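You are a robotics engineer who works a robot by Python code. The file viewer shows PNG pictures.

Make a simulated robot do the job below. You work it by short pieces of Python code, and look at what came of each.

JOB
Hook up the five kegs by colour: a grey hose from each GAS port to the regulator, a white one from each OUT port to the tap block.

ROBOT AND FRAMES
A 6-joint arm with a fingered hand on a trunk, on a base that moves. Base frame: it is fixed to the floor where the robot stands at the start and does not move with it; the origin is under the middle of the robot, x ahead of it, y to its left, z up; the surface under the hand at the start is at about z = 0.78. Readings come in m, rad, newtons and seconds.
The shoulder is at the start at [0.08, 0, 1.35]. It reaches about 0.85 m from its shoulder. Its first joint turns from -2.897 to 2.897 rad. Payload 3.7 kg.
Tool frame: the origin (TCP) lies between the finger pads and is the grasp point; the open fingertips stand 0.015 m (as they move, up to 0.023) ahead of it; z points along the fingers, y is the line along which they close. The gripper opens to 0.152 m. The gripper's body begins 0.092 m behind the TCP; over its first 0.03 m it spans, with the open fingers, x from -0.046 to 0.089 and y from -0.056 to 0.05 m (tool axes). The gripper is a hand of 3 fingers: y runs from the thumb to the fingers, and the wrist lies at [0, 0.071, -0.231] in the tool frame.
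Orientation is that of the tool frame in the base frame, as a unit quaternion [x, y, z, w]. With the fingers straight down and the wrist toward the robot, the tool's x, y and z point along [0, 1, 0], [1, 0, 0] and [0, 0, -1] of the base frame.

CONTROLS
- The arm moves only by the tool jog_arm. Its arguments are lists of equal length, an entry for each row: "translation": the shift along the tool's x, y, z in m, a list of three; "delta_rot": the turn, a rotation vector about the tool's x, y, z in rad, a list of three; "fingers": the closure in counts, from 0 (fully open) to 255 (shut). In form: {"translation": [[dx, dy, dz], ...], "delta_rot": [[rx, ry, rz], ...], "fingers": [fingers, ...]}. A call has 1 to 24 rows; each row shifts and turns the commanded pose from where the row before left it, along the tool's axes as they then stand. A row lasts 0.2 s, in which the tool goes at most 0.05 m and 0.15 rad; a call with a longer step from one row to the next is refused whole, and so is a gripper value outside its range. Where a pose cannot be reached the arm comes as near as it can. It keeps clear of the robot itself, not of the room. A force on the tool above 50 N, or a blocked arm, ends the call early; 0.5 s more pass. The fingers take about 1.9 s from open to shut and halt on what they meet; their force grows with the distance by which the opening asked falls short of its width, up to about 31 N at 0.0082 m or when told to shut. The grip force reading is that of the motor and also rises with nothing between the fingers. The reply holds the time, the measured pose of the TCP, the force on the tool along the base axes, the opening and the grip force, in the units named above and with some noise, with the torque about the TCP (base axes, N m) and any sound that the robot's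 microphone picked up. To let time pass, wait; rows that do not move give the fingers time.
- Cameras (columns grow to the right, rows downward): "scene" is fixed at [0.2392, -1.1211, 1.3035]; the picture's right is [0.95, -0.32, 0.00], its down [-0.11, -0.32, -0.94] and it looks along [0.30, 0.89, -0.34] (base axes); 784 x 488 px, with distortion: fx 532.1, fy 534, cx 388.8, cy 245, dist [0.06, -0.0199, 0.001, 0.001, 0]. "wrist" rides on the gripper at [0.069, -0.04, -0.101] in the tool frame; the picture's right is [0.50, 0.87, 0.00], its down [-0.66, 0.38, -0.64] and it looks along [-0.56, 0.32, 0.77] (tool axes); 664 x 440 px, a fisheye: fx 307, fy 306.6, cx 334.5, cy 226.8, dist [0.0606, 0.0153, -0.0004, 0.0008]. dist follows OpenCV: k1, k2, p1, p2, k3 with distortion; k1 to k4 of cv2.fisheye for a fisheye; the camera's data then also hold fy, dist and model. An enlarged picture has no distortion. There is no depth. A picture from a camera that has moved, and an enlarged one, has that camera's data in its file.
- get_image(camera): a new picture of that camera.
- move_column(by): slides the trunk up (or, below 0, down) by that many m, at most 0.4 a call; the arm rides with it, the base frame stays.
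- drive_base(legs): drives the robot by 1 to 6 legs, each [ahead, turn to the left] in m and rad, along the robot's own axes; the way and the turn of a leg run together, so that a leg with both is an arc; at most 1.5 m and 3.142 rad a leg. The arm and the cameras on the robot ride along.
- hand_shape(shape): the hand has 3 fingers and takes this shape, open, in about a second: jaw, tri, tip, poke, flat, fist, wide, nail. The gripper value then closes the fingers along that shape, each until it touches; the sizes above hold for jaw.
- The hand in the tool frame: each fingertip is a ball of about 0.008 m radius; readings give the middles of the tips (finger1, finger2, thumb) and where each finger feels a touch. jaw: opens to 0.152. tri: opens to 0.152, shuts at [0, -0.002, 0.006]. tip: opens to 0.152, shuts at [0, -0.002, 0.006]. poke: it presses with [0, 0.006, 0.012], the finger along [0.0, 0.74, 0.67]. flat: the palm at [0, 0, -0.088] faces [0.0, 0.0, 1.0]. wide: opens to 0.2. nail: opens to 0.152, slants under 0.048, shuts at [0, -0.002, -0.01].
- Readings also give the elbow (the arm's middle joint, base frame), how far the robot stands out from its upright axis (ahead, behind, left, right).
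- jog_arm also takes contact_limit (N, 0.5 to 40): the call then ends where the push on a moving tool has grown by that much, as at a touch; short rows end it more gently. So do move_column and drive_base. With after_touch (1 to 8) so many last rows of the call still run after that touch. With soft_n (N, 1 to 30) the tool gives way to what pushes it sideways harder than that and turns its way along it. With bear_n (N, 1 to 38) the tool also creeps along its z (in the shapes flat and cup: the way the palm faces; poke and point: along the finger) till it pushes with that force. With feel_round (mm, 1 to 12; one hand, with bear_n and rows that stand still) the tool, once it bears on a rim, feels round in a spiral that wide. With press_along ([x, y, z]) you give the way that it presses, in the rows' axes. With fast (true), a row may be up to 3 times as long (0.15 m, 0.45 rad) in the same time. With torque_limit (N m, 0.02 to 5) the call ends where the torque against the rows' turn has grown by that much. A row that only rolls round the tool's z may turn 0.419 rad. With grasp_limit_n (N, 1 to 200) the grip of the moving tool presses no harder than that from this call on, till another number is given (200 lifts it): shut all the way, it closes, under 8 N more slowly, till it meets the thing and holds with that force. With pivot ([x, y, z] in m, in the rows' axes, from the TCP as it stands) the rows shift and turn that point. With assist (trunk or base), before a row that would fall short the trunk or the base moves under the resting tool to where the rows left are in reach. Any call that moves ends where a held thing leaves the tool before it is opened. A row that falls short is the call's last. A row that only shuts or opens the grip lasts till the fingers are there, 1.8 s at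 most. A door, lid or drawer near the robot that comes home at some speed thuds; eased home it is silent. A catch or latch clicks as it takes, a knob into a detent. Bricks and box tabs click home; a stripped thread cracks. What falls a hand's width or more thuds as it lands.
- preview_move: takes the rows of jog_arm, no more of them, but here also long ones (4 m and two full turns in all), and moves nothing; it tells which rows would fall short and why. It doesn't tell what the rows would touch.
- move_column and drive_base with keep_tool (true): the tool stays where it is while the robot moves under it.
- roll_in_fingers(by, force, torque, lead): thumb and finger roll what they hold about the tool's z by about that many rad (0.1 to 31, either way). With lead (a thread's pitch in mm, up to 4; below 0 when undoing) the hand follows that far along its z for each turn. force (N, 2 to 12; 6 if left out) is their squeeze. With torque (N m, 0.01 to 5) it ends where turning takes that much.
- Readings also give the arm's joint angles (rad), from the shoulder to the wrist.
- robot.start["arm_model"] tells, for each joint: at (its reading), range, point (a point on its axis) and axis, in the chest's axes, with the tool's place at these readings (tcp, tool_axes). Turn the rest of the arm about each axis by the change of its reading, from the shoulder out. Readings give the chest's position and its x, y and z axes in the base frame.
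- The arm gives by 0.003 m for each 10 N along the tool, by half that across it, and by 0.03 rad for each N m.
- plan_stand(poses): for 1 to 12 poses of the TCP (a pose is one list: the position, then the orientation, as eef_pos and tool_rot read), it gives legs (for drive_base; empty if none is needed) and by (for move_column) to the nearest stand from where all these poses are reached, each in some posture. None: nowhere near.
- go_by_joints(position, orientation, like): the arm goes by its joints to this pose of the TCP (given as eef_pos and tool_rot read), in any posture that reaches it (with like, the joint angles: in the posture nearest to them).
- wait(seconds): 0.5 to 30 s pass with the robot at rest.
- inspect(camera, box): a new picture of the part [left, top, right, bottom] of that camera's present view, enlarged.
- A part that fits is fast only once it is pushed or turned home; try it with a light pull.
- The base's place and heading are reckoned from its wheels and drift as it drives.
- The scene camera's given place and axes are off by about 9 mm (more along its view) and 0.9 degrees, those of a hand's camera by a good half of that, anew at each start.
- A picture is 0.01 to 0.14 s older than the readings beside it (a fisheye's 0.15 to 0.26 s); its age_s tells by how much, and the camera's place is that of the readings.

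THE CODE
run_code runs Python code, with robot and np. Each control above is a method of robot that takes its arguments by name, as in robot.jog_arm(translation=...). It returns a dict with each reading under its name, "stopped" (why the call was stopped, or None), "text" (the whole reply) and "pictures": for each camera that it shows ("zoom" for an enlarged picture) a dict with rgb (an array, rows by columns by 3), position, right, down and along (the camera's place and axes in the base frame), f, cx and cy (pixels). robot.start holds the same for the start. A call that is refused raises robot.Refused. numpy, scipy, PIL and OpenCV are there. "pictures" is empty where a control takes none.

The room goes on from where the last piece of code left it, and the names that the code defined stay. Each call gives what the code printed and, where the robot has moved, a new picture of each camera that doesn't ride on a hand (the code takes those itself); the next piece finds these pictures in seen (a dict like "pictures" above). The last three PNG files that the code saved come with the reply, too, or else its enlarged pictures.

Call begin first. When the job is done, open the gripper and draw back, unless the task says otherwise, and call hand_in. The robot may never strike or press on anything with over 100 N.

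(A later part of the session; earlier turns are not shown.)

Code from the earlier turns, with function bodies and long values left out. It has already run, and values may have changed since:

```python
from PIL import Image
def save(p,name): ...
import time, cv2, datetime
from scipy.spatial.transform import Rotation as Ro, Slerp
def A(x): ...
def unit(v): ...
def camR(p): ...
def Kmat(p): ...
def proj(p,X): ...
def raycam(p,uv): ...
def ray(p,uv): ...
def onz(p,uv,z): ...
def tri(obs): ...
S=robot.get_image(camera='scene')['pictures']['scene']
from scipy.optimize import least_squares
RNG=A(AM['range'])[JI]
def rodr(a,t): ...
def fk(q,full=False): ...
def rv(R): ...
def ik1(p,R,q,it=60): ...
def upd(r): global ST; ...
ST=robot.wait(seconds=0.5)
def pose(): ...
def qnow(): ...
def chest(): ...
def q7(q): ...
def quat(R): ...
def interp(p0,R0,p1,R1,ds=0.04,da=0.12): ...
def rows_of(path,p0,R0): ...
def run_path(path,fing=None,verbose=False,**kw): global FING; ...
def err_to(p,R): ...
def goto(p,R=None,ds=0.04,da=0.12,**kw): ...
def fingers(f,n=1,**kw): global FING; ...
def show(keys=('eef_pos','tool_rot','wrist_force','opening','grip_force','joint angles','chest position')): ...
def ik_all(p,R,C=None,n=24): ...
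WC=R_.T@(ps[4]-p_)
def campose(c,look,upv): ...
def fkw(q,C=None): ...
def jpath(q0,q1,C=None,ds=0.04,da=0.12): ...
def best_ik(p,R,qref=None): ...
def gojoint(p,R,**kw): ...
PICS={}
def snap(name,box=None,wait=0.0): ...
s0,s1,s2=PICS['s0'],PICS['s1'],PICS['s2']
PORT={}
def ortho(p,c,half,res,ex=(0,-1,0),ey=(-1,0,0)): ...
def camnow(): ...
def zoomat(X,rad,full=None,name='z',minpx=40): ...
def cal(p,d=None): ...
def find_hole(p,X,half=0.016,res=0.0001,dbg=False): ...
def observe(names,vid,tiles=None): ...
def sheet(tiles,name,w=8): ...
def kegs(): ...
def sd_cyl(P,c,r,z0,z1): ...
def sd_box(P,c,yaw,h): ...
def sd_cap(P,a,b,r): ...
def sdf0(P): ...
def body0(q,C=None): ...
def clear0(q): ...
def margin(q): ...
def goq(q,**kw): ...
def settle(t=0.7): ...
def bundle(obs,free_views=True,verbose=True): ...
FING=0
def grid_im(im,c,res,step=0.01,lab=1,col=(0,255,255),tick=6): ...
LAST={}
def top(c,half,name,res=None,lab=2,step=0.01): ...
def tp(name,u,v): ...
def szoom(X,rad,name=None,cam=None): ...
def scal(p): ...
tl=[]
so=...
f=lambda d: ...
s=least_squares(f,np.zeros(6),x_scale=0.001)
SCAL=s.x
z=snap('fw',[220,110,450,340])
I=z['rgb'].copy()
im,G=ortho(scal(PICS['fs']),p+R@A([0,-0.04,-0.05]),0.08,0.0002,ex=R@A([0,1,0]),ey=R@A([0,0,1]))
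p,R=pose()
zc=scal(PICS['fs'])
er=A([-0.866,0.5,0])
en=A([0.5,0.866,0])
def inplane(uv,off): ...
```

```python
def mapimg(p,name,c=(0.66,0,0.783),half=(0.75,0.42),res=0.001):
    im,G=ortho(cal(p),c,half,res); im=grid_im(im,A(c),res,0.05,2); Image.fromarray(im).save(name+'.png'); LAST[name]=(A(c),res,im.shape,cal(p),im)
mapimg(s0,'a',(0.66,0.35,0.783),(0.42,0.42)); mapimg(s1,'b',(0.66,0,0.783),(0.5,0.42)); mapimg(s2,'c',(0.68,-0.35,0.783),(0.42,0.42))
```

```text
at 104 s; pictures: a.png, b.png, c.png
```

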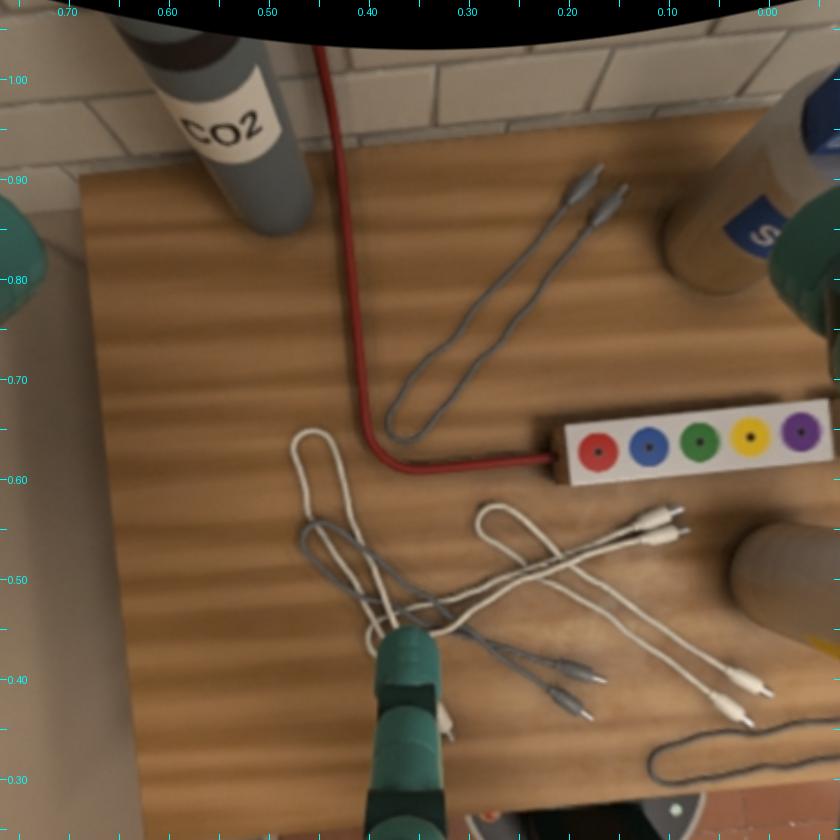

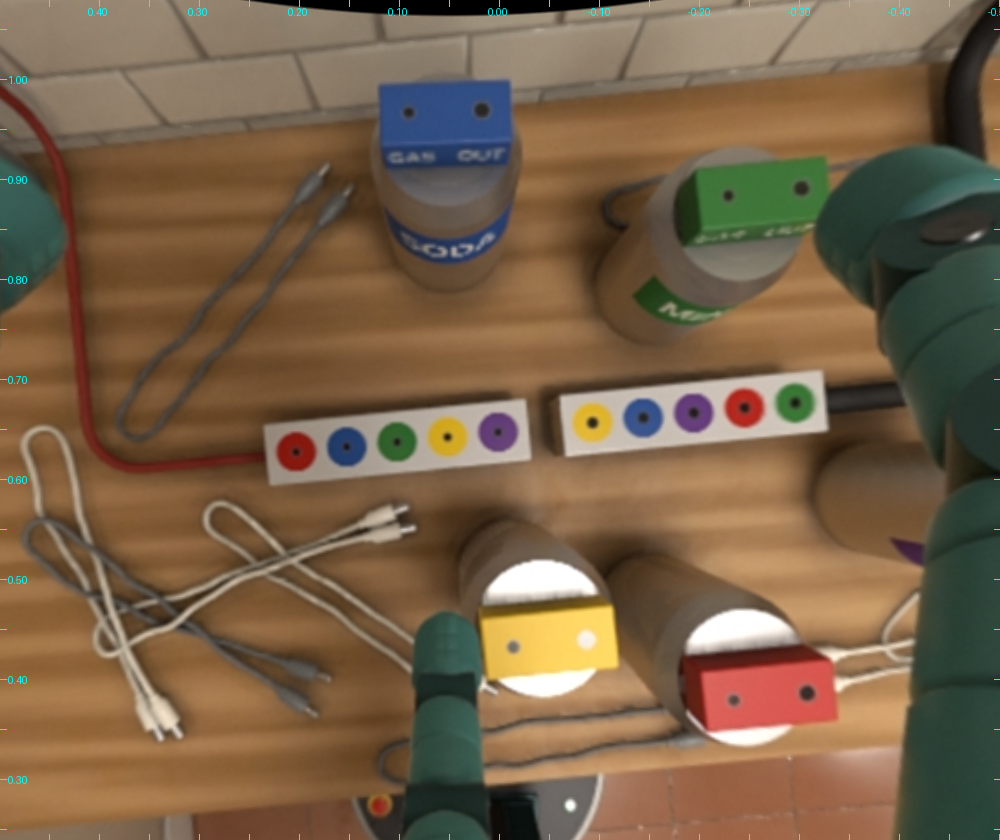

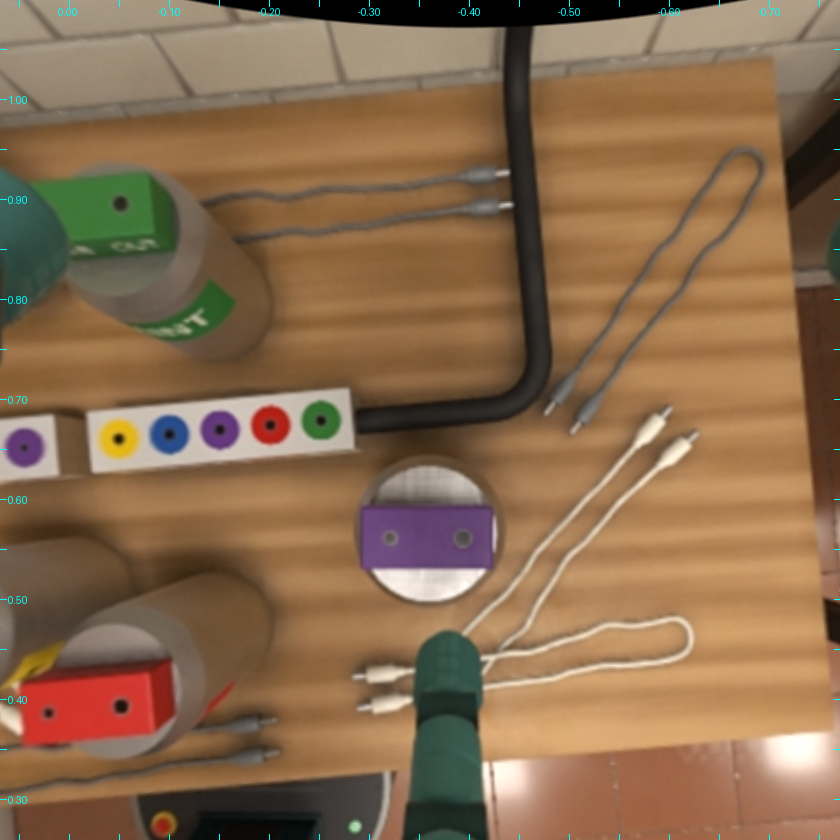

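```python
YAW=0.099; UX=A([np.cos(YAW),np.sin(YAW),0]); UY=A([-np.sin(YAW),np.cos(YAW),0]); ZZ=A([0,0,1.])
EXTRA={}   # name -> (a,b,r) capsules (seated plugs etc.)
def build_world():
    global W_BOX,W_CYL,W_CAP
    K=kegs()
    bx=[(0.633*UX+[0,0,0.755],YAW,(0.34,0.71,0.025)),(1.47*UX+[0,0,1],YAW,(0.5,3,2)),(1.35*UY+[0,0,1],YAW,(3,0.5,2))]
    for k in('reg_green','tap_purple'): bx.append((A([PORT[k][0],PORT[k][1],0.8]),YAW,(0.028,0.121,0.0307)))
    for c,k in K.items():
        dd=PORT['gas_'+c]-PORT['out_'+c]; bx.append((A([k[0],k[1],0.95]),np.arctan2(-dd[0],dd[1]),(0.02,0.042,0.0255)))
    bx.append((A([0.985,-0.44,1.17]),YAW,(0.045,0.045,0.06)))
    W_BOX=(A([b[0] for b in bx]),A([b[1] for b in bx]),A([b[2] for b in bx]))
    cy=[(k[0],k[1],0.054,0.7,0.928) for k in K.values()]+[(k[0],k[1],0.044,0.7,0.946) for k in K.values()]+[(0.88,0.49,0.05,0.7,1.12)]
    W_CYL=A(cy)
    cp=[]
    for pts,r in (([(0.675,-0.29,0.803),(0.685,-0.43,0.803),(0.73,-0.463,0.803),(0.97,-0.44,0.803),(0.995,-0.44,0.85),(0.995,-0.44,1.15)],0.014),([(0.62,0.21,0.803),(0.61,0.37,0.8),(0.65,0.40,0.8),(0.9,0.42,0.8),(0.92,0.425,1.1)],0.006)):
        for a,b in zip(pts[:-1],pts[1:]): cp.append(np.r_[a,b,r])
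    for a,b,r in EXTRA.values(): cp.append(np.r_[a,b,r])
    W_CAP=A(cp)
build_world()
def sdf(P,parts=False):
    c,yw,h=W_BOX; Q=P[:,None,:]-c; cs,sn=np.cos(yw),np.sin(yw)
    L=np.abs(np.stack([cs*Q[...,0]+sn*Q[...,1],-sn*Q[...,0]+cs*Q[...,1],Q[...,2]],2))-h
    d1=np.linalg.norm(np.maximum(L,0),axis=2)+np.minimum(L.max(2),0)
    dr=np.hypot(P[:,0,None]-W_CYL[:,0],P[:,1,None]-W_CYL[:,1])-W_CYL[:,2]; dz=P[:,2,None]-W_CYL[:,4]
    d2=np.minimum(np.maximum(dr,dz),0)+np.hypot(np.maximum(dr,0),np.maximum(dz,0))
    a=W_CAP[:,:3]; ab=W_CAP[:,3:6]-a; Q=P[:,None,:]-a; t=np.clip((Q*ab).sum(2)/(ab*ab).sum(1),0,1)
    d3=np.linalg.norm(Q-t[...,None]*ab,axis=2)-W_CAP[:,6]
    D=np.c_[d1,d2,d3]
    return D if parts else D.min(1)
EK=A([[0.866,0.5,0],[-0.866,0.5,0],[0,-1,0]]); EK/=np.linalg.norm(EK,axis=1)[:,None]
def rho_of(f): return 0.084-0.076*f/255
def f_of(rho): return int(round((0.084-rho)/0.076*255))
def finger_pts(rho):
    sl=np.radians(np.interp(rho,[0.02,0.084],[46,0])); t=A([rho,0.006]); dj=t+0.022*A([np.sin(sl),-np.cos(sl)]); b=A([0.039,-0.094])
    v=dj-b; L=min(np.linalg.norm(v),0.0879); a=(0.052**2-0.036**2+L*L)/(2*L); hh=np.sqrt(max(0.052**2-a*a,0)); e=v/np.linalg.norm(v)
    kn=b+a*e+hh*A([e[1],-e[0]])
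    return [(t,0.008),((t+dj)/2,0.009),(dj,0.010),((dj+kn)/2,0.011),(kn,0.013),((2*kn+b)/3,0.013),((kn+2*b)/3,0.013)]
_HC={}
def hand_spheres(rho):
    key=round(rho,3)
    if key not in _HC:
        S_=[]
        for e in EK:
            for (r,z),rad in finger_pts(key): S_.append(np.r_[e*r+[0,0,z],rad])
        for e in EK: S_.append(np.r_[e*0.031+[0,0,-0.108],0.023])
        S_+= [[0,0,-0.118,0.038],[0.072,-0.042,-0.104,0.024],[0.05,-0.03,-0.115,0.018],[0,0.015,-0.16,0.04],[0,0.04,-0.193,0.04]]
        _HC[key]=A(S_)
    return _HC[key]
HELD=None
def body(q,C=None,rho=None):
    cp,cR=chest() if C is None else C
    rho=rho_of(FING) if rho is None else rho
    p,R,ps,ax=fk(q,True); H=hand_spheres(max(rho,0.012))
    t1=np.linspace(0,1,6)[:,None]
    P=np.r_[H[:,:3]@R.T+p, ps[1]+(ps[2]-ps[1])*t1, ps[2]+(ps[4]-ps[2])*t1[1:]]
    r=np.r_[H[:,3],[0.08,0.065,0.055,0.055,0.055,0.058],[0.052,0.048,0.048,0.048,0.056]]
    if HELD is not None: P=np.r_[P,HELD[:,:3]@R.T+p]; r=np.r_[r,HELD[:,3]]
    return P@cR.T+cp,r
def clear(q,C=None,rho=None,sel=None):
    P,r=body(q,C,rho); d=sdf(P)-r
    return d.min() if sel is None else d[sel].min()
QLO=RNG[:,0]+0.06; QHI=RNG[:,1]-0.06; QHI[4]=-0.15; QLO[2]=0.38
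def qmargin(q): return np.minimum(q-QLO,QHI-q).min()
# closed-form style IK: position joints by seed, wrist by iteration
def ik(p,R,C=None):
    cp,cR=chest() if C is None else C
    pl=cR.T@(p-cp); Rl=cR.T@R; w=pl+Rl@WC-A([0.0799,0,0]); D=np.linalg.norm(w); l1=np.hypot(0.3413,0.035); l2=np.hypot(0.2617,0.035)
    cb=(D*D-l1*l1-l2*l2)/(2*l1*l2)
    if not -1<cb<1: return None
    b=np.arccos(cb); q=np.zeros(6); q[0]=-np.arctan2(w[1],w[0]); q[2]=b+np.arctan2(0.035,0.3413)+np.arctan2(0.035,0.2617)
    q[1]=np.arctan2(np.hypot(w[0],w[1]),-w[2])-np.arctan2(l2*np.sin(b),l1+l2*np.cos(b))-np.arctan2(0.035,0.3413)
    R3=rodr(A([0,0,-1.]),q[0])@rodr(A([0,-1.,0]),q[1]+q[2]); M=R3.T@Rl@RZERO.T
    e=Ro.from_matrix(M).as_euler('ZYZ'); q[3],q[4],q[5]=-e[0],-e[1],-e[2]
    return q
RZERO=fk(np.zeros(6))[1]
q=qnow(); print(q,ik(*fkw(q)))
def Cat(h,base=None):
    cp,cR=chest()
    if base is not None: return A([base[0],base[1],h]),rodr(ZZ,base[2])
    return A([cp[0],cp[1],h]),cR
def grasp_pose(F,d,alpha,k,sp,dz=0.0,rho=0.0185):
    d=unit(d); z=np.cos(alpha)*d-np.sin(alpha)*unit(ZZ-d*d[2]); u=np.sin(alpha)*d+np.cos(alpha)*unit(ZZ-d*d[2])
    R=np.stack([u,np.cross(z,u),z],1)@np.stack([EK[k],np.cross([0,0,1],EK[k]),[0,0,1]],1).T
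    return A(F)-sp*d+dz*ZZ-R@(-EK[k]*rho/2+A([0,0,0.006])),R
ARM=slice(21,None)
def stands(poses,rho=0.025,hs=np.arange(0.9,1.481,0.02),base=None,cmin=0.01):
    out=[]
    for h in hs:
        C=Cat(h,base); qs=[ik(p,R,C) for p,R in poses]
        if any(q is None for q in qs): continue
        m=min(qmargin(q) for q in qs)
        if m<0: continue
        c=min(clear(q,C,rho,ARM) for q in qs)
        if c>cmin: out.append((round(h,3),round(m,2),round(c,3)))
    return out
for al in (45,55,90):
  for k in range(3):
    g=grasp_pose([0.394,-0.303,0.788],[-0.12,1,0],np.radians(al),k,0.02); s_=stands([g]); print(al,k,s_[:1],s_[-1:])
```

```text
[ 0.89   1.101  0.749  0.956 -1.129  1.473] [ 0.8902  1.1022  0.7462  0.9568 -1.1283  1.4716]
45 0 [] []
45 1 [] []
45 2 [] []
55 0 [] []
55 1 [(np.float64(1.18), np.float64(0.02), np.float64(0.032))] [(np.float64(1.34), np.float64(0.04), np.float64(0.032))]
55 2 [] []
90 0 [(np.float64(1.28), np.float64(0.01), np.float64(0.029))] [(np.float64(1.4), np.float64(0.28), np.float64(0.034))]
90 1 [(np.float64(1.1), np.float64(0.05), np.float64(0.046))] [(np.float64(1.48), np.float64(0.29), np.float64(0.076))]
90 2 [(np.float64(1.36), np.float64(0.07), np.float64(0.033))] [(np.float64(1.36), np.float64(0.07), np.float64(0.033))]
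at 104 s; pictures: none, as the robot has not moved
```

```python
PL0=dict(W4a=((0.394,-0.303),(-0.12,1)),W4b=((0.423,-0.299),(-0.08,1)),W5a=((0.683,-0.589),(0.76,-0.65)),W5b=((0.659,-0.615),(0.68,-0.73)),
 G5a=((0.697,-0.483),(-0.82,0.57)),G5b=((0.678,-0.51),(-0.82,0.57)),G4a=((0.925,-0.426),(0.05,-1)),G4b=((0.894,-0.43),(0.05,-1)),
 G3a=((0.378,-0.193),(0.08,-1)),G3b=((0.344,-0.196),(0.08,-1)),G1a=((0.903,0.175),(0.75,-0.66)),G1b=((0.885,0.15),(0.75,-0.66)),
 W1a=((0.39,0.008),(-0.55,-0.83)),W1b=((0.362,0.025),(-0.6,-0.8)),G2a=((0.403,0.178),(-0.25,-0.97)),G2b=((0.37,0.187),(-0.58,-0.8)),
 W2a=((0.565,0.1),(0.3,-0.95)),W2b=((0.547,0.093),(0.15,-1)),W3a=((0.352,0.32),(-0.9,-0.4)),W3b=((0.35,0.34),(-0.9,-0.4)))
def rng_(s): return '%.2f-%.2f'%(s[0][0],s[-1][0]) if s else '    -    '
for n,(F,d) in PL0.items():
    F=np.r_[F,0.788]; d=np.r_[d,0]; line=n
    for al in (45,55,90):
        line+=' |%d '%al
        for k in range(3):
            g=grasp_pose(F,d,np.radians(al),k,0.02); line+=rng_(stands([g],cmin=0.0))+' '
    print(line)
```

```text
W4a |45     -     1.16-1.26     -      |55     -     1.18-1.34     -      |90 1.28-1.40 1.10-1.48 1.36-1.36 
W4b |45     -     1.18-1.24     -      |55     -     1.20-1.32     -      |90 1.28-1.38 1.10-1.48 1.34-1.34 
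W5a |45     -         -         -      |55     -         -         -      |90     -         -         -     
W5b |45     -         -         -      |55     -         -         -      |90     -         -         -     
G5a |45     -         -         -      |55     -         -         -      |90     -         -         -     
G5b |45     -         -         -      |55     -         -         -      |90     -         -         -     
G4a |45     -         -         -      |55     -         -         -      |90     -         -         -     
G4b |45     -         -         -      |55     -         -         -      |90     -         -         -     
G3a |45     -         -     1.06-1.44  |55     -     1.42-1.48 1.06-1.48  |90     -         -         -     
G3b |45     -     1.40-1.48 1.02-1.46  |55     -     1.42-1.48 1.06-1.48  |90 1.24-1.48 1.46-1.48 1.20-1.48 
G1a |45     -         -         -      |55     -         -         -      |90     -         -         -     
G1b |45     -         -         -      |55     -         -         -      |90     -         -         -     
W1a |45     -     1.36-1.38     -      |55     -         -         -      |90 1.42-1.48 1.40-1.48 1.42-1.48 
W1b |45     -     1.38-1.40     -      |55     -     1.40-1.44     -      |90 1.20-1.48 1.38-1.48 1.44-1.48 
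G2a |45 1.26-1.38     -         -      |55 1.26-1.42 1.34-1.34     -      |90 1.18-1.48 1.36-1.46 1.40-1.44 
G2b |45 1.26-1.34 1.30-1.30     -      |55 1.24-1.40 1.32-1.36     -      |90 1.16-1.48 1.28-1.48 1.44-1.44 
W2a |45 1.10-1.36     -     1.06-1.20  |55 1.10-1.42     -     1.12-1.26  |90 1.26-1.44     -         -     
W2b |45 1.10-1.32     -         -      |55 1.10-1.36     -     1.24-1.24  |90 1.18-1.46     -         -     
W3a |45     -     1.16-1.24     -      |55 1.24-1.24 1.16-1.32     -      |90 1.24-1.44 1.12-1.48     -     
W3b |45     -     1.14-1.22     -      |55     -     1.14-1.30     -      |90 1.24-1.42 1.10-1.48     -
at 104 s; pictures: none, as the robot has not moved
```

```python
QW=A([0.6,0.6,0.4,0.2,0.28,0.15])
def seg_ok(a,b,C,rho,m,extra=None):
    n=int(np.ceil(np.abs((b-a)*QW).sum()/0.012))+1
    order=np.linspace(0,1,n+1)[1:]; order=order[np.argsort((np.arange(n)*0.618)%1)]
    for t in order:
        q=a+(b-a)*t
        if clear(q,C,rho)<m or (extra and not extra(q)): return False
    return True
def plan(q0,q1,C=None,rho=None,m=0.025,extra=None,iters=1500,seed=0):
    C=chest() if C is None else C
    m=min(m,clear(q0,C,rho)-0.001,clear(q1,C,rho)-0.001)
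    if seg_ok(q0,q1,C,rho,m,extra): return [q0,q1]
    rg=np.random.default_rng(seed); Ta=[(q0,-1)];Tb=[(q1,-1)]; lo=np.maximum(np.minimum(q0,q1)-A([.5,.7,.9,.9,.8,.8]),QLO); hi=np.minimum(np.maximum(q0,q1)+A([.5,.7,.9,.9,.8,.8]),QHI)
    def near(T,q): return int(np.argmin(np.abs((A([t[0] for t in T])-q)*QW).sum(1)))
    sw=False; path=None
    for it in range(iters):
        q=rg.uniform(lo,hi); i=near(Ta,q); d=q-Ta[i][0]; L=np.abs(d*QW).sum(); qn=Ta[i][0]+d*min(1,0.15/L)
        if seg_ok(Ta[i][0],qn,C,rho,m,extra):
            Ta.append((qn,i)); j=near(Tb,qn)
            if seg_ok(qn,Tb[j][0],C,rho,m,extra):
                def back(T,k):
                    o=[]
                    while k>=0: o.append(T[k][0]); k=T[k][1]
                    return o
                path=back(Ta,len(Ta)-1)[::-1]+back(Tb,j); 
                if sw: path=path[::-1]
                break
        Ta,Tb=Tb,Ta; sw=not sw
    if path is None: return None
    for k in range(80):
        if len(path)<3: break
        i,j=sorted(rg.choice(len(path)-1,2,replace=False)); a=path[i]+(path[i+1]-path[i])*rg.random(); b=path[j]+(path[j+1]-path[j])*rg.random()
        if seg_ok(a,b,C,rho,m,extra): path=path[:i+1]+[a,b]+path[j+1:]
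        if k%10==9:
            i=0
            while i<len(path)-2:
                if seg_ok(path[i],path[i+2],C,rho,m,extra): path.pop(i+1)
                else: i+=1
    return path
def move_q(q,m=0.025,extra=None,ds=0.04,da=0.12,**kw):
    path=plan(qnow(),q,m=m,extra=extra); assert path is not None,'no path'
    rows=[]
    for a,b in zip(path[:-1],path[1:]): rows+=jpath(a,b,ds=ds,da=da)
    r=run_path(rows,**kw)
    if np.abs(qnow()-q).max()>0.1: print('q mismatch',qnow(),q,ST['chest position'])
    assert not r['stopped'],r['stopped']
    return r
def move_to(p,R,m=0.025,fix=True,**kw):
    q=ik(p,R); assert q is not None and qmargin(q)>-0.03,('no ik',q)
    move_q(q,m,**kw); e,w=err_to(p,R)
    if fix and (np.linalg.norm(e)>0.0015 or np.linalg.norm(w)>0.012): goto(p,R)
def line_ok(p0,R0,p1,R1,C=None,rho=None,sel=None):
    cs=[];ms=[]
    for p,R in [(p0,R0)]+interp(p0,R0,p1,R1,0.01,0.05):
        q=ik(p,R,C)
        if q is None: return -1,-1
        cs.append(clear(q,C,rho,sel)); ms.append(qmargin(q))
    return round(min(cs),4),round(min(ms),3)
def trunk(h,keep=False):
    d=h-chest()[0][2]
    while abs(d)>0.004:
        s=float(np.clip(d,-0.4,0.4))
        if not keep:
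            c=min(clear(qnow(),Cat(chest()[0][2]+s*t)) for t in np.linspace(0.2,1,8)); assert c>min(0.015,clear(qnow())-0.002),('trunk clearance',c)
        r=upd(robot.move_column(by=s,keep_tool=True) if keep else robot.move_column(by=s))
        if r['stopped']: print('trunk',r['stopped']); break
        d-=s
def view_pose(X,dists=(0.3,0.35,0.4,0.45),tilt=(0,0.15,0.3),C=None,rho=0.084,cmin=0.035,n_az=8):
    best=None; qc=qnow()
    for D in dists:
      for tl in tilt:
        for az in (np.arange(n_az)*2*np.pi/n_az if tl else [0]):
            c=A(X)+D*A([np.sin(tl)*np.cos(az),np.sin(tl)*np.sin(az),np.cos(tl)])
            for a in np.arange(-1.5,1.6,0.3):
              for off in (0,0.25):
                b=a+np.arctan2(X[1],X[0]-0.08); up=A([np.cos(b),np.sin(b),0]); p,R=campose(c,A(X)-up*off*D,up); q=ik(p,R,C)
                if q is None or qmargin(q)<0.05: continue
                cost=D*3+tl*1.5+0.25*np.abs((q-qc)*QW).sum()
                if (best is None or cost<best[0]) and clear(q,C,rho)>cmin: best=(cost,q,D,tl)
    return best
fingers(0); b=view_pose([0.42,-0.33,0.788]); print(b); move_q(b[1]); settle(); top([0.41,-0.32,0.788],0.06,'a')
```

```text
(np.float64(1.2114363777037942), array([ 1.09  ,  0.1893,  1.8659,  1.0842, -1.5013,  1.4867]), 0.3, 0)
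at 109 s; pictures: scene, a.png
```

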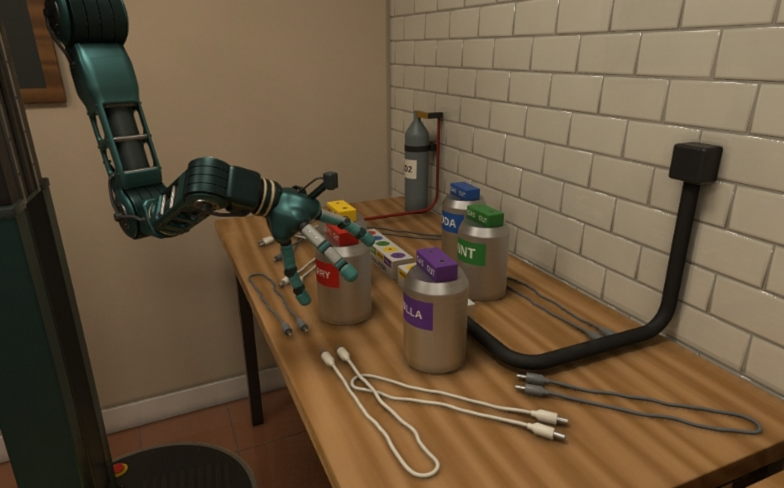

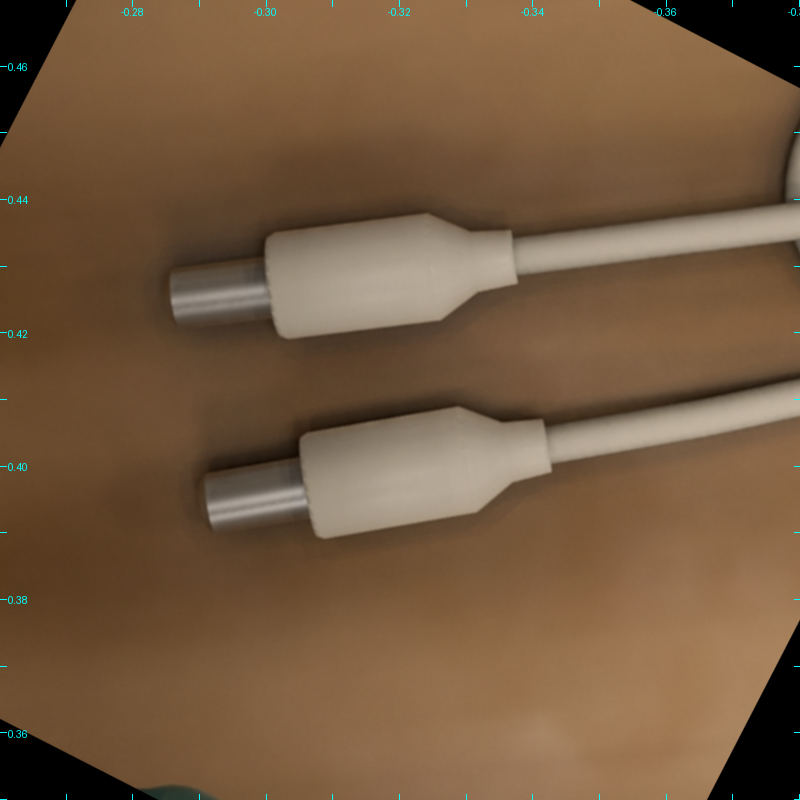

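```python
def pieces(kind):
    rp=0.004 if kind=='w' else 0.00275
    return [[(-0.014,rp-0.0006),(-0.0133,rp),(0,rp)],[(0,0.0074),(0.0007,0.008),(0.0245,0.008),(0.0305,0.0046)],[(0.0305,0.0046),(0.0367,0.004)]]
def frame_of(d):
    d=unit(d); e1=unit(np.cross(d,[0.3,0.5,0.81]) if abs(d@A([0.3,0.5,0.81]))<0.9 else np.cross(d,[1,0,0])); return np.stack([e1,np.cross(d,e1),d],1)
def pj(p,X):
    if p.get('model') is None:
        c=(X-p['position'])@camR(p); return np.stack([p['f']*c[:,0]/c[:,2]+p['cx'],p['f']*c[:,1]/c[:,2]+p['cy']],1)
    return proj(p,X)
TH=np.arange(48)*2*np.pi/48
def outline(p,F,M,kind,step=0.0006):
    hs=[];out=[]
    for pc in pieces(kind):
        L=np.concatenate([np.c_[r*np.cos(TH),r*np.sin(TH),np.full(48,-s)] for s,r in pc]); uv=pj(p,F+L@M.T)
        idx=cv2.convexHull(uv.astype(np.float32),returnPoints=False).ravel(); hs.append((L[idx],uv[idx]))
    sc=p['f']/np.linalg.norm(F-p['position'])
    for i,(L,uv) in enumerate(hs):
        cen=uv.mean(0); seg=np.roll(uv,-1,0)-uv; ln=np.linalg.norm(seg,axis=1); cum=np.r_[0,np.cumsum(ln)]
        for t in np.arange(0,cum[-1],step*sc):
            j=min(np.searchsorted(cum,t,'right')-1,len(L)-1); f=(t-cum[j])/max(ln[j],1e-9); u=uv[j]+f*seg[j]
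            if any(cv2.pointPolygonTest(h[1].astype(np.float32),(float(u[0]),float(u[1])),True)>-0.0005*sc for k,h in enumerate(hs) if k!=i): continue
            l=L[j]+f*(L[(j+1)%len(L)]-L[j])
            if l[2]<-0.0362 and i==2: continue
            n=A([seg[j][1],-seg[j][0]])/max(ln[j],1e-9); n=n if n@(u-cen)>0 else -n
            out.append(np.r_[l,u,n])
    return A(out),sc
def prep(p):
    if '_g' not in p:
        f=cv2.GaussianBlur(p['rgb'].astype(np.float32),(0,0),1.0); p['_g']=np.sqrt(f+4)
        s=f.sum(2)+6; teal=((f[...,1]-f[...,0])/s>0.07)&((f[...,2]-f[...,0])/s>0.05)
        p['_m']=cv2.dilate(cv2.morphologyEx(teal.astype(np.uint8),cv2.MORPH_OPEN,np.ones((3,3),np.uint8)),np.ones((5,5),np.uint8)).astype(np.float32)
    return p
def edges(p,O,sc,w,maskteal=True):
    prep(p); W=max(3,w*sc); t=np.linspace(-W,W,41); U=(O[:,None,3:5]+t[None,:,None]*O[:,None,5:7]).astype(np.float32)
    dl=max(1.0,0.00012*sc)*O[:,None,5:7].astype(np.float32); dl=dl.astype(np.float32)
    sm=lambda V,I,bv=0:cv2.remap(I,np.ascontiguousarray(V[...,0]),np.ascontiguousarray(V[...,1]),cv2.INTER_LINEAR,borderMode=cv2.BORDER_REPLICATE)
    D=sm(U+dl,p['_g'])-sm(U-dl,p['_g']); mu=D.mean(2,keepdims=True); g=np.sqrt((mu[...,0])**2+9*((D-mu)**2).mean(2))
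    g2=g*np.exp(-0.5*(t/W*1.2)**2); k=g2.argmax(1); i=np.arange(len(O)); h,wd=p['rgb'].shape[:2]
    ok=(k>0)&(k<40)&(g[i,k]>0.25)&(O[:,3]>3)&(O[:,3]<wd-4)&(O[:,4]>3)&(O[:,4]<h-4)
    if maskteal:
        Ui=(O[:,None,3:5]+np.linspace(-0.0008*sc,-0.0003*sc,3)[None,:,None]*O[:,None,5:7]+t[k][:,None,None]*O[:,None,5:7]*0.5).astype(np.float32)
        ok&=sm(Ui,p['_m']).max(1)<0.5
    return t[k],ok
def fitplug(views,F,d,kind,flat=None,ws=(0.002,0.002,0.0012,0.0012,0.0007,0.0005,0.0004),prior=None,name=None):
    F=A(F).copy(); M=frame_of(d)
    for w in ws:
        data=[]
        for p in views:
            O,sc=outline(p,F,M,kind); t,ok=edges(p,O,sc,w); data.append((p,O[ok],t[ok],sc,len(O)))
        def ap(x):
            Mn=M@Ro.from_rotvec([x[3],x[4],0]).as_matrix(); return F+x[:3]-M[:,2]*0.01+Mn[:,2]*0.01,Mn
        def res(x):
            Fn,Mn=ap(x); r=[(((pj(p,Fn+O[:,:3]@Mn.T)-O[:,3:5])*O[:,5:7]).sum(1)-t)/sc*1000 for p,O,t,sc,_ in data if len(O)]
            e=[x[:3]*30,x[3:]*0.5]
            if flat is not None: e.append(A([(Fn[2]-flat)*20000,Mn[2,2]*200]))
            if prior is not None: e.append(prior(Fn,Mn[:,2]))
            return np.concatenate(r+e)
        s=least_squares(res,np.zeros(5),loss='cauchy',f_scale=max(0.12,w*250),x_scale=[.001,.001,.001,.05,.05]); F,M=ap(s.x)
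    info=[]
    for p in views:
        O,sc=outline(p,F,M,kind); t,ok=edges(p,O,sc,0.0005); info.append((int((ok&(np.abs(t)/sc<0.00025)).sum()),int(ok.sum()),len(O)))
    if name: overlay(views,F,M[:,2],kind,name)
    return F,M[:,2],info
def overlay(views,F,d,kind,name=None,size=440,rad=0.036):
    tl=[]
    for p in views:
        O,sc=outline(p,F,frame_of(d),kind,0.001); c=pj(p,(F-0.008*A(d))[None])[0]; k=size/(2*rad*sc)
        Mx=A([[k,0,size/2-k*c[0]],[0,k,size/2-k*c[1]]]); I=cv2.warpAffine(p['rgb'],Mx,(size,size),flags=cv2.INTER_LINEAR)
        I=(255*(I/255.)**0.8).astype(np.uint8)
        for u in O[:,3:5]*k+Mx[:,2]: cv2.circle(I,(int(round(u[0])),int(round(u[1]))),1,(255,0,255),-1)
        tl.append(I)
    if name: Image.fromarray(np.hstack(tl)).save(name+'.png')
    return tl
v1=LAST['a'][3]; v2=scal(szoom([0.41,-0.32,0.788],0.05))
F=tp('a',308,487); d=unit(F-tp('a',548,446))
print(fitplug([v1],F,d,'w',flat=0.788))
Fa,da_,info=fitplug([v1,v2],F,d,'w',name='a'); print(Fa,da_,info)
F=tp('a',270,287); d=unit(F-tp('a',515,257))
Fb,db_,info=fitplug([v1,v2],F,d,'w',name='b'); print(Fb,db_,info)
```

```text
(array([ 0.3973, -0.3061,  0.788 ]), array([-0.1528,  0.9883,  0.    ]), [(142, 178, 188)])
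[ 0.3969 -0.3048  0.785 ] [-0.15    0.9885 -0.0203] [(113, 180, 188), (63, 89, 125)]
[ 0.4268 -0.2997  0.7858] [-0.1215  0.9925 -0.0133] [(153, 178, 188), (64, 93, 125)]
at 109 s; pictures: a.png, b.png
```

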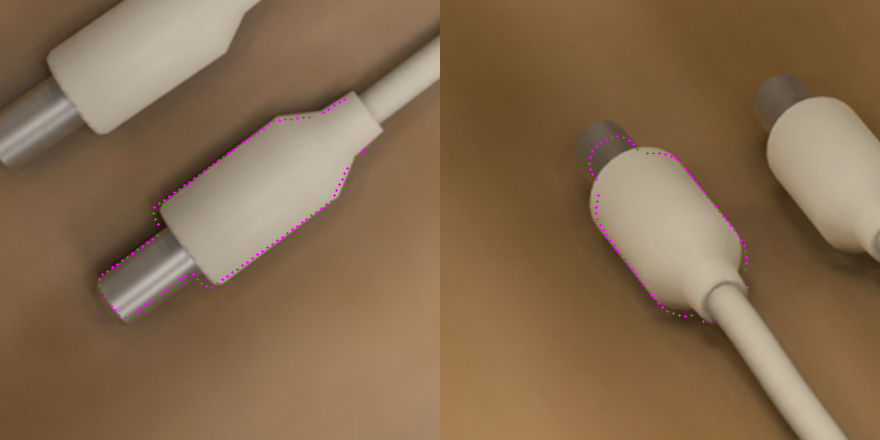

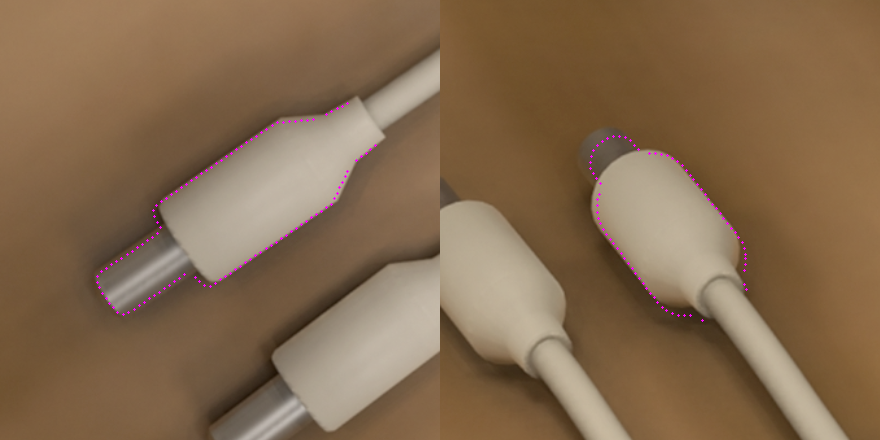

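```python
Fa,da_,info=fitplug([v1],Fa,da_,'w',flat=0.788); Fb,db_,_=fitplug([v1],Fb,db_,'w',flat=0.788)
AL=np.radians(58); g=grasp_pose(Fa,da_,AL,1,0.022); pre=(g[0]+[0,0,0.05],g[1])
print(stands([g,pre]))
trunk(1.30); fingers(f_of(0.0235)); move_to(*pre); settle(); show()
print(line_ok(*pre,*g,sel=ARM))
goto(g[0]+[0,0,0.022],g[1]); settle()
save(camnow(),'a.png'); szoom(Fa,0.07,'b'); show()
```

```text
[(np.float64(1.2), np.float64(0.01), np.float64(0.038)), (np.float64(1.22), np.float64(0.05), np.float64(0.038)), (np.float64(1.24), np.float64(0.08), np.float64(0.038)), (np.float64(1.26), np.float64(0.12), np.float64(0.038)), (np.float64(1.28), np.float64(0.16), np.float64(0.038)), (np.float64(1.3), np.float64(0.2), np.float64(0.038)), (np.float64(1.32), np.float64(0.24), np.float64(0.038)), (np.float64(1.34), np.float64(0.14), np.float64(0.038))]
{'eef_pos': [0.3999, -0.3235, 0.849], 'tool_rot': [-0.544, 0.793, 0.248, 0.12], 'wrist_force': [-0.5, -0.5, 0.1], 'opening': 0.0313, 'grip_force': 0.0, 'joint angles': [1.0, 0.668, 0.0, 1.063, 0.6, -1.599, 2.74], 'chest position': [0.0001, 0.0001, 1.3014]}
(np.float64(0.038), np.float64(0.202))
{'eef_pos': [0.3988, -0.3229, 0.8194], 'tool_rot': [-0.543, 0.793, 0.251, 0.117], 'wrist_force': [0.3, -0.2, -0.4], 'opening': 0.0313, 'grip_force': 0.0, 'joint angles': [0.998, 0.681, 0.0, 0.932, 0.595, -1.504, 2.677], 'chest position': [0.0001, 0.0001, 1.3014]}
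at 118 s; pictures: scene, a.png, b.png
```

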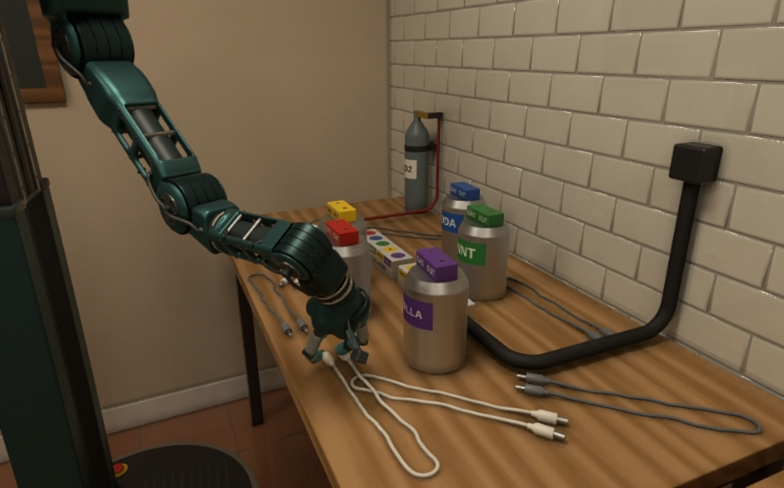

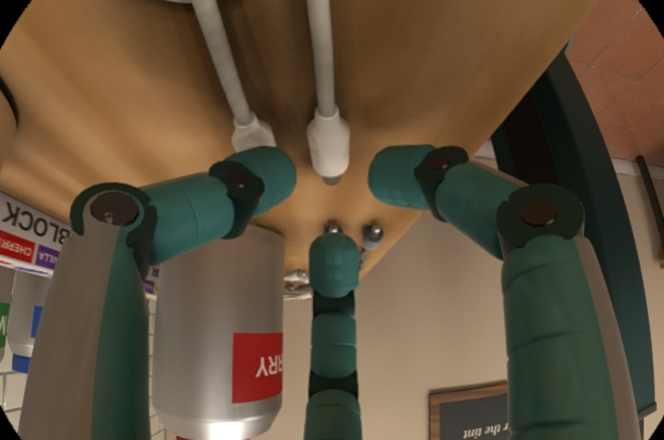

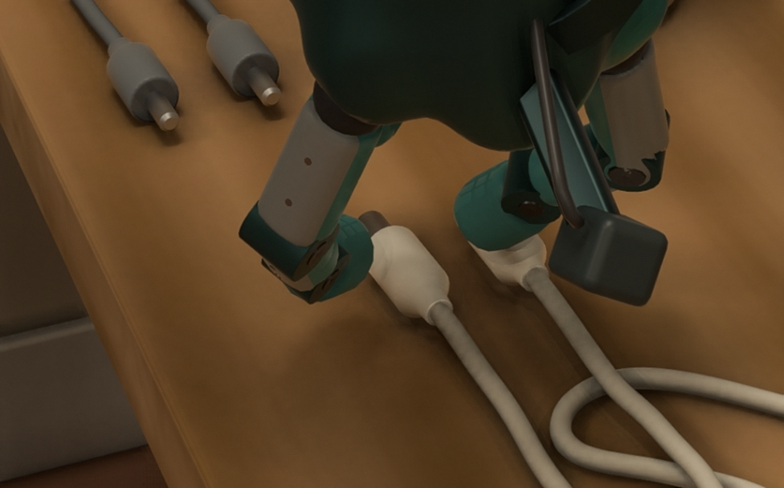

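```python
def lat(d): return unit(np.cross(ZZ,d))
def lastline(r): 
    print('|',r['stopped'],{k:v for k,v in r.items() if k not in('text','pictures','stopped','shape','joint angles','elbow','trunk travel left (down, up)','robot x, y, heading','stands out','chest position','chest axes','tool_rot','time')})
def tipsw():
    p,R=pose(); return p+A(ST['fingertips'])@R.T
off=lat(da_)*0.0035; print(off)
goto(g[0]+off+[0,0,0.02],g[1])
r=run_path(interp(*pose(),g[0]+off+[0,0,-0.002],g[1],0.003),contact_limit=4); lastline(r); print(pose()[0]-g[0]); print(tipsw())
r=settle(); lastline(r)
save(snap('x',[200,90,470,300]),'a.png'); szoom(Fa,0.05,'b')
```

```text
[-0.0035 -0.0005  0.    ]
STOPPED: stopped in row 8: the force on the tool changed by as much as was asked; the commanded pose now lies on the row's line, as far along as the tool got
| stopped in row 8: the force on the tool changed by as much as was asked; the commanded pose now lies on the row's line, as far along as the tool got {'eef_pos': [0.3983, -0.3239, 0.8018], 'wrist_force': [0.0, 0.0, 1.3], 'wrist_torque': [-0.03, 0.01, -0.01], 'opening': 0.0302, 'grip_force': 0.1, 'fingertips': [[0.0197, 0.0114, 0.0057], [-0.0203, 0.0121, 0.0058], [-0.0003, -0.0233, 0.0059]], 'touch': [None, None, [0.0049, -0.0259, 0.0144]], "joints allow a turn about the tool's z of": [0.349, -0.524], 'stopped in row 8': "the force on the tool changed by as much as was asked; the commanded pose now lies on the row's line, as far along as the tool got"}
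[-0.0017 -0.0006  0.0038]
[[ 0.3798 -0.3333  0.7909]
 [ 0.3946 -0.3011  0.8094]
 [ 0.4194 -0.3274  0.7909]]
| None {'eef_pos': [0.3979, -0.3239, 0.8021], 'wrist_force': [0.1, 0.8, 2.6], 'mean force': [0.23, 0.15, 2.06], 'wrist_torque': [-0.02, 0.0, -0.01], 'opening': 0.0296, 'grip_force': 0.1, 'fingertips': [[0.0197, 0.0114, 0.0057], [-0.0203, 0.0121, 0.0058], [-0.0003, -0.0233, 0.0059]], 'touch': [None, None, [0.0049, -0.0254, 0.0164]]}
at 122 s; pictures: scene, a.png, b.png
```

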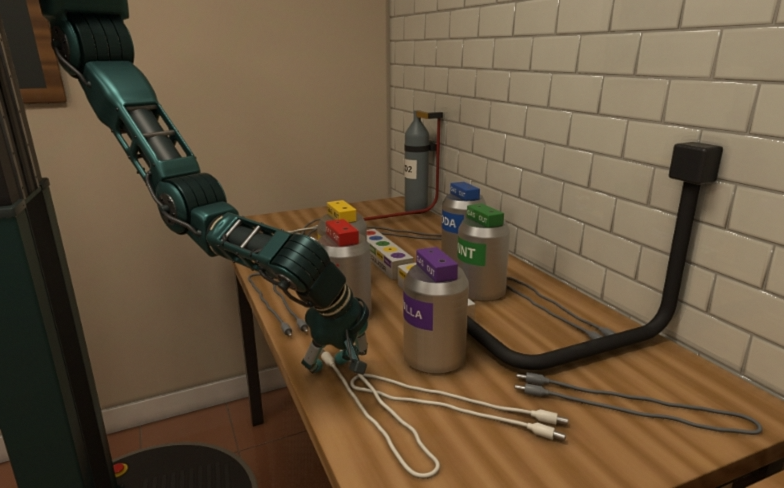

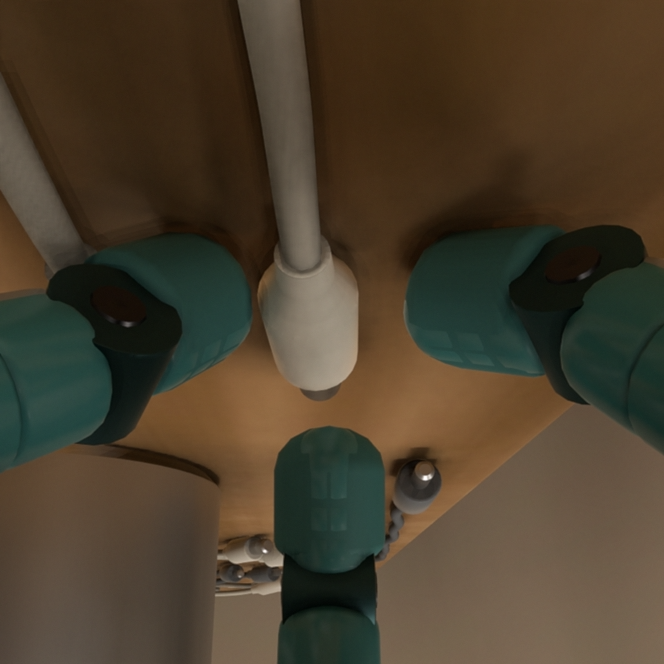

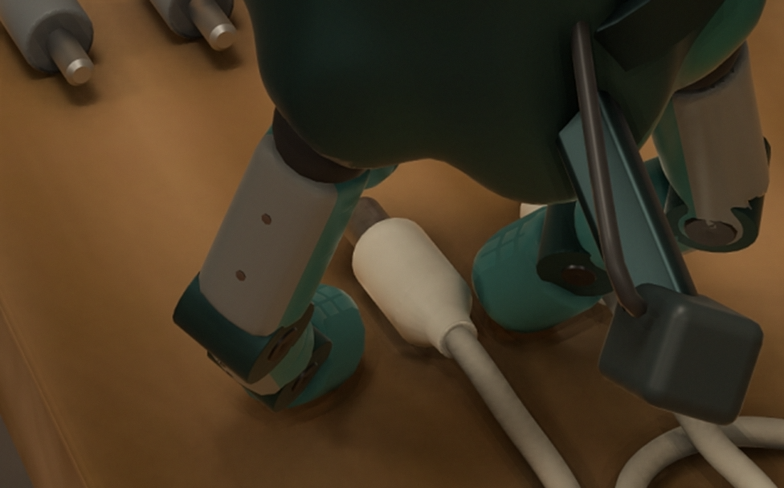

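```python
goto(pose()[0]+[0.0012,0.0,0.0003],g[1])
r=fingers(255,1,grasp_limit_n=7); lastline(r); r=settle(); lastline(r); print(tipsw())
save(snap('x',[200,90,470,300]),'a.png'); szoom(Fa,0.05,'b')
```

```text
| None {'eef_pos': [0.3987, -0.3239, 0.802], 'wrist_force': [-0.3, 1.3, 2.0], 'mean force': [-0.18, 0.07, 0.46], 'wrist_torque': [0.02, 0.01, 0.0], 'opening': 0.0109, 'grip_force': 5.1, 'fingertips': [[0.0142, 0.008, 0.005], [-0.0095, 0.0066, 0.0059], [0.0002, -0.0139, 0.0053]], 'touch': [[0.0112, 0.0021, 0.0083], [-0.01, 0.0043, 0.0145], [0.0034, -0.0098, 0.0087]], "joints allow a turn about the tool's z of": [0.349, -0.349]}
| None {'eef_pos': [0.3986, -0.3238, 0.8021], 'wrist_force': [-0.1, 0.7, 0.9], 'mean force': [0.0, 0.7, 1.46], 'wrist_torque': [0.04, 0.01, -0.01], 'opening': 0.0107, 'grip_force': 6.1, 'fingertips': [[0.0135, 0.0077, 0.0064], [-0.0095, 0.0066, 0.0059], [0.0002, -0.0139, 0.0053]], 'touch': [[0.0114, 0.0023, 0.0076], [-0.0089, 0.0031, 0.015], [0.0045, -0.0103, 0.0074]]}
[[ 0.3858 -0.3291  0.7926]
 [ 0.3957 -0.3112  0.8032]
 [ 0.4108 -0.3251  0.7937]]
at 124 s; pictures: scene, a.png, b.png
```

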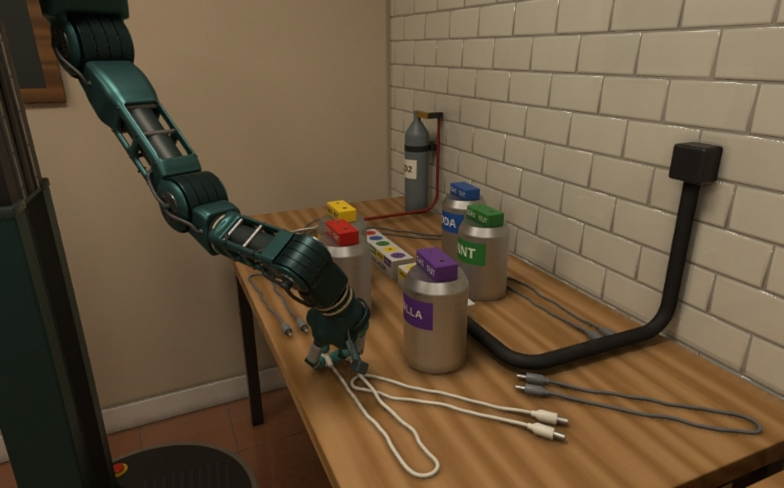

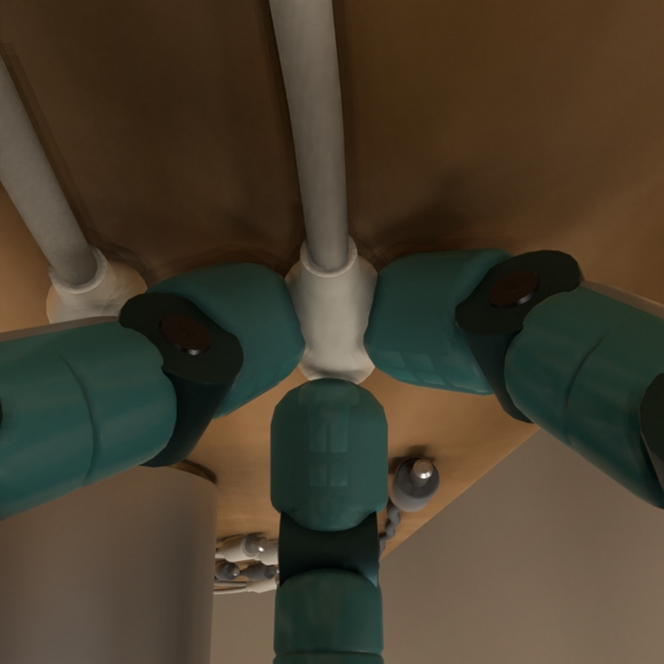

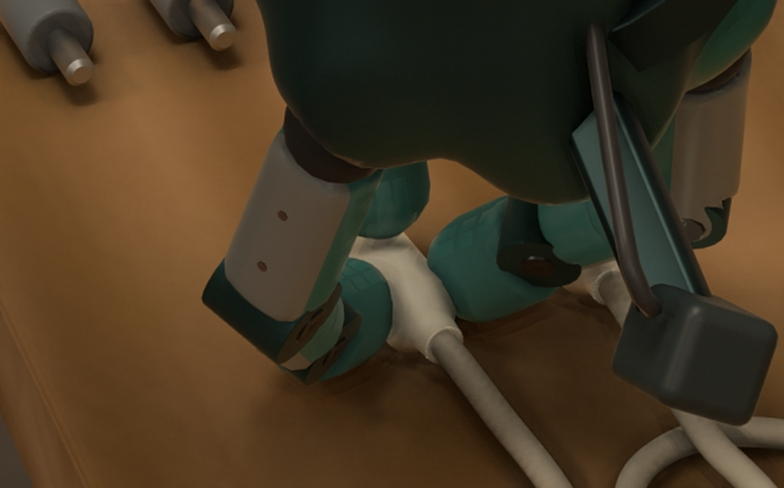

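```python
r=fingers(f_of(0.0175),2); lastline(r)
r=run_path(interp(*pose(),pose()[0]+[0,0,-0.008],g[1],0.001),contact_limit=4); lastline(r); print(tipsw())
r=fingers(255,1,grasp_limit_n=7); r=settle(); lastline(r); print(tipsw())
tl=[szoom(Fa,0.05)['rgb']]
r=run_path(interp(*pose(),pose()[0]+[0,0,0.025],g[1],0.005)); r=settle(); lastline(r); print(tipsw())
tl.append(szoom(Fa+[0,0,0.02],0.05)['rgb']); sheet(tl,'b.png',2)
save(snap('x',[200,90,470,300]),'a.png')
```

```text
| None {'eef_pos': [0.3985, -0.324, 0.8016], 'wrist_force': [0.3, 0.4, 0.7], 'mean force': [-0.23, 0.55, 0.71], 'wrist_torque': [-0.02, -0.01, -0.03], 'opening': 0.0187, 'grip_force': 0.1, 'fingertips': [[0.0152, 0.0089, 0.0074], [-0.0149, 0.0087, 0.0065], [-0.0001, -0.0181, 0.0069]], "joints allow a turn about the tool's z of": [0.349, -0.349]}
STOPPED: stopped in row 5: the force on the tool changed by as much as was asked; the commanded pose now lies on the row's line, as far along as the tool got
| stopped in row 5: the force on the tool changed by as much as was asked; the commanded pose now lies on the row's line, as far along as the tool got {'eef_pos': [0.3982, -0.3233, 0.8005], 'wrist_force': [0.3, -0.3, 1.7], 'wrist_torque': [-0.02, -0.04, -0.02], 'opening': 0.0181, 'grip_force': 0.0, 'fingertips': [[0.0152, 0.0089, 0.0074], [-0.0149, 0.0087, 0.0065], [-0.0005, -0.0176, 0.0067]], 'touch': [None, None, [0.0046, -0.0172, 0.0142]], "joints allow a turn about the tool's z of": [0.349, -0.349], 'stopped in row 5': "the force on the tool changed by as much as was asked; the commanded pose now lies on the row's line, as far along as the tool got"}
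[[ 0.3835 -0.3291  0.7897]
 [ 0.3953 -0.3055  0.8042]
 [ 0.414  -0.3244  0.7903]]
| None {'eef_pos': [0.398, -0.3231, 0.8005], 'wrist_force': [-0.6, 0.6, 1.5], 'mean force': [-0.56, 0.71, 2.1], 'wrist_torque': [0.0, -0.01, 0.02], 'opening': 0.0155, 'grip_force': 4.7, 'fingertips': [[0.0122, 0.0067, 0.0069], [-0.0111, 0.0057, 0.0053], [0.0001, -0.0158, 0.0063]], 'touch': [[0.0112, 0.002, 0.0083], [-0.0095, 0.0031, 0.0117], [0.0039, -0.0123, 0.007]]}
[[ 0.3866 -0.3274  0.7909]
 [ 0.3965 -0.3098  0.8027]
 [ 0.4119 -0.3243  0.7908]]
STOPPED: stopped in row 6: the held thing left the tool; the commanded pose is now the measured one
| None {'eef_pos': [0.3976, -0.324, 0.8163], 'wrist_force': [0.5, -0.3, 0.0], 'mean force': [0.03, 0.0, 0.2], 'wrist_torque': [0.0, 0.0, 0.0], 'opening': 0.0, 'grip_force': 7.5, 'fingertips': [[0.0067, 0.0037, 0.0066], [-0.0061, 0.0035, 0.0067], [0.0, -0.0066, 0.0069]]}
[[ 0.3911 -0.3249  0.8086]
 [ 0.3962 -0.3146  0.8143]
 [ 0.4031 -0.3223  0.8087]]
at 131 s; pictures: scene, b.png, a.png
```

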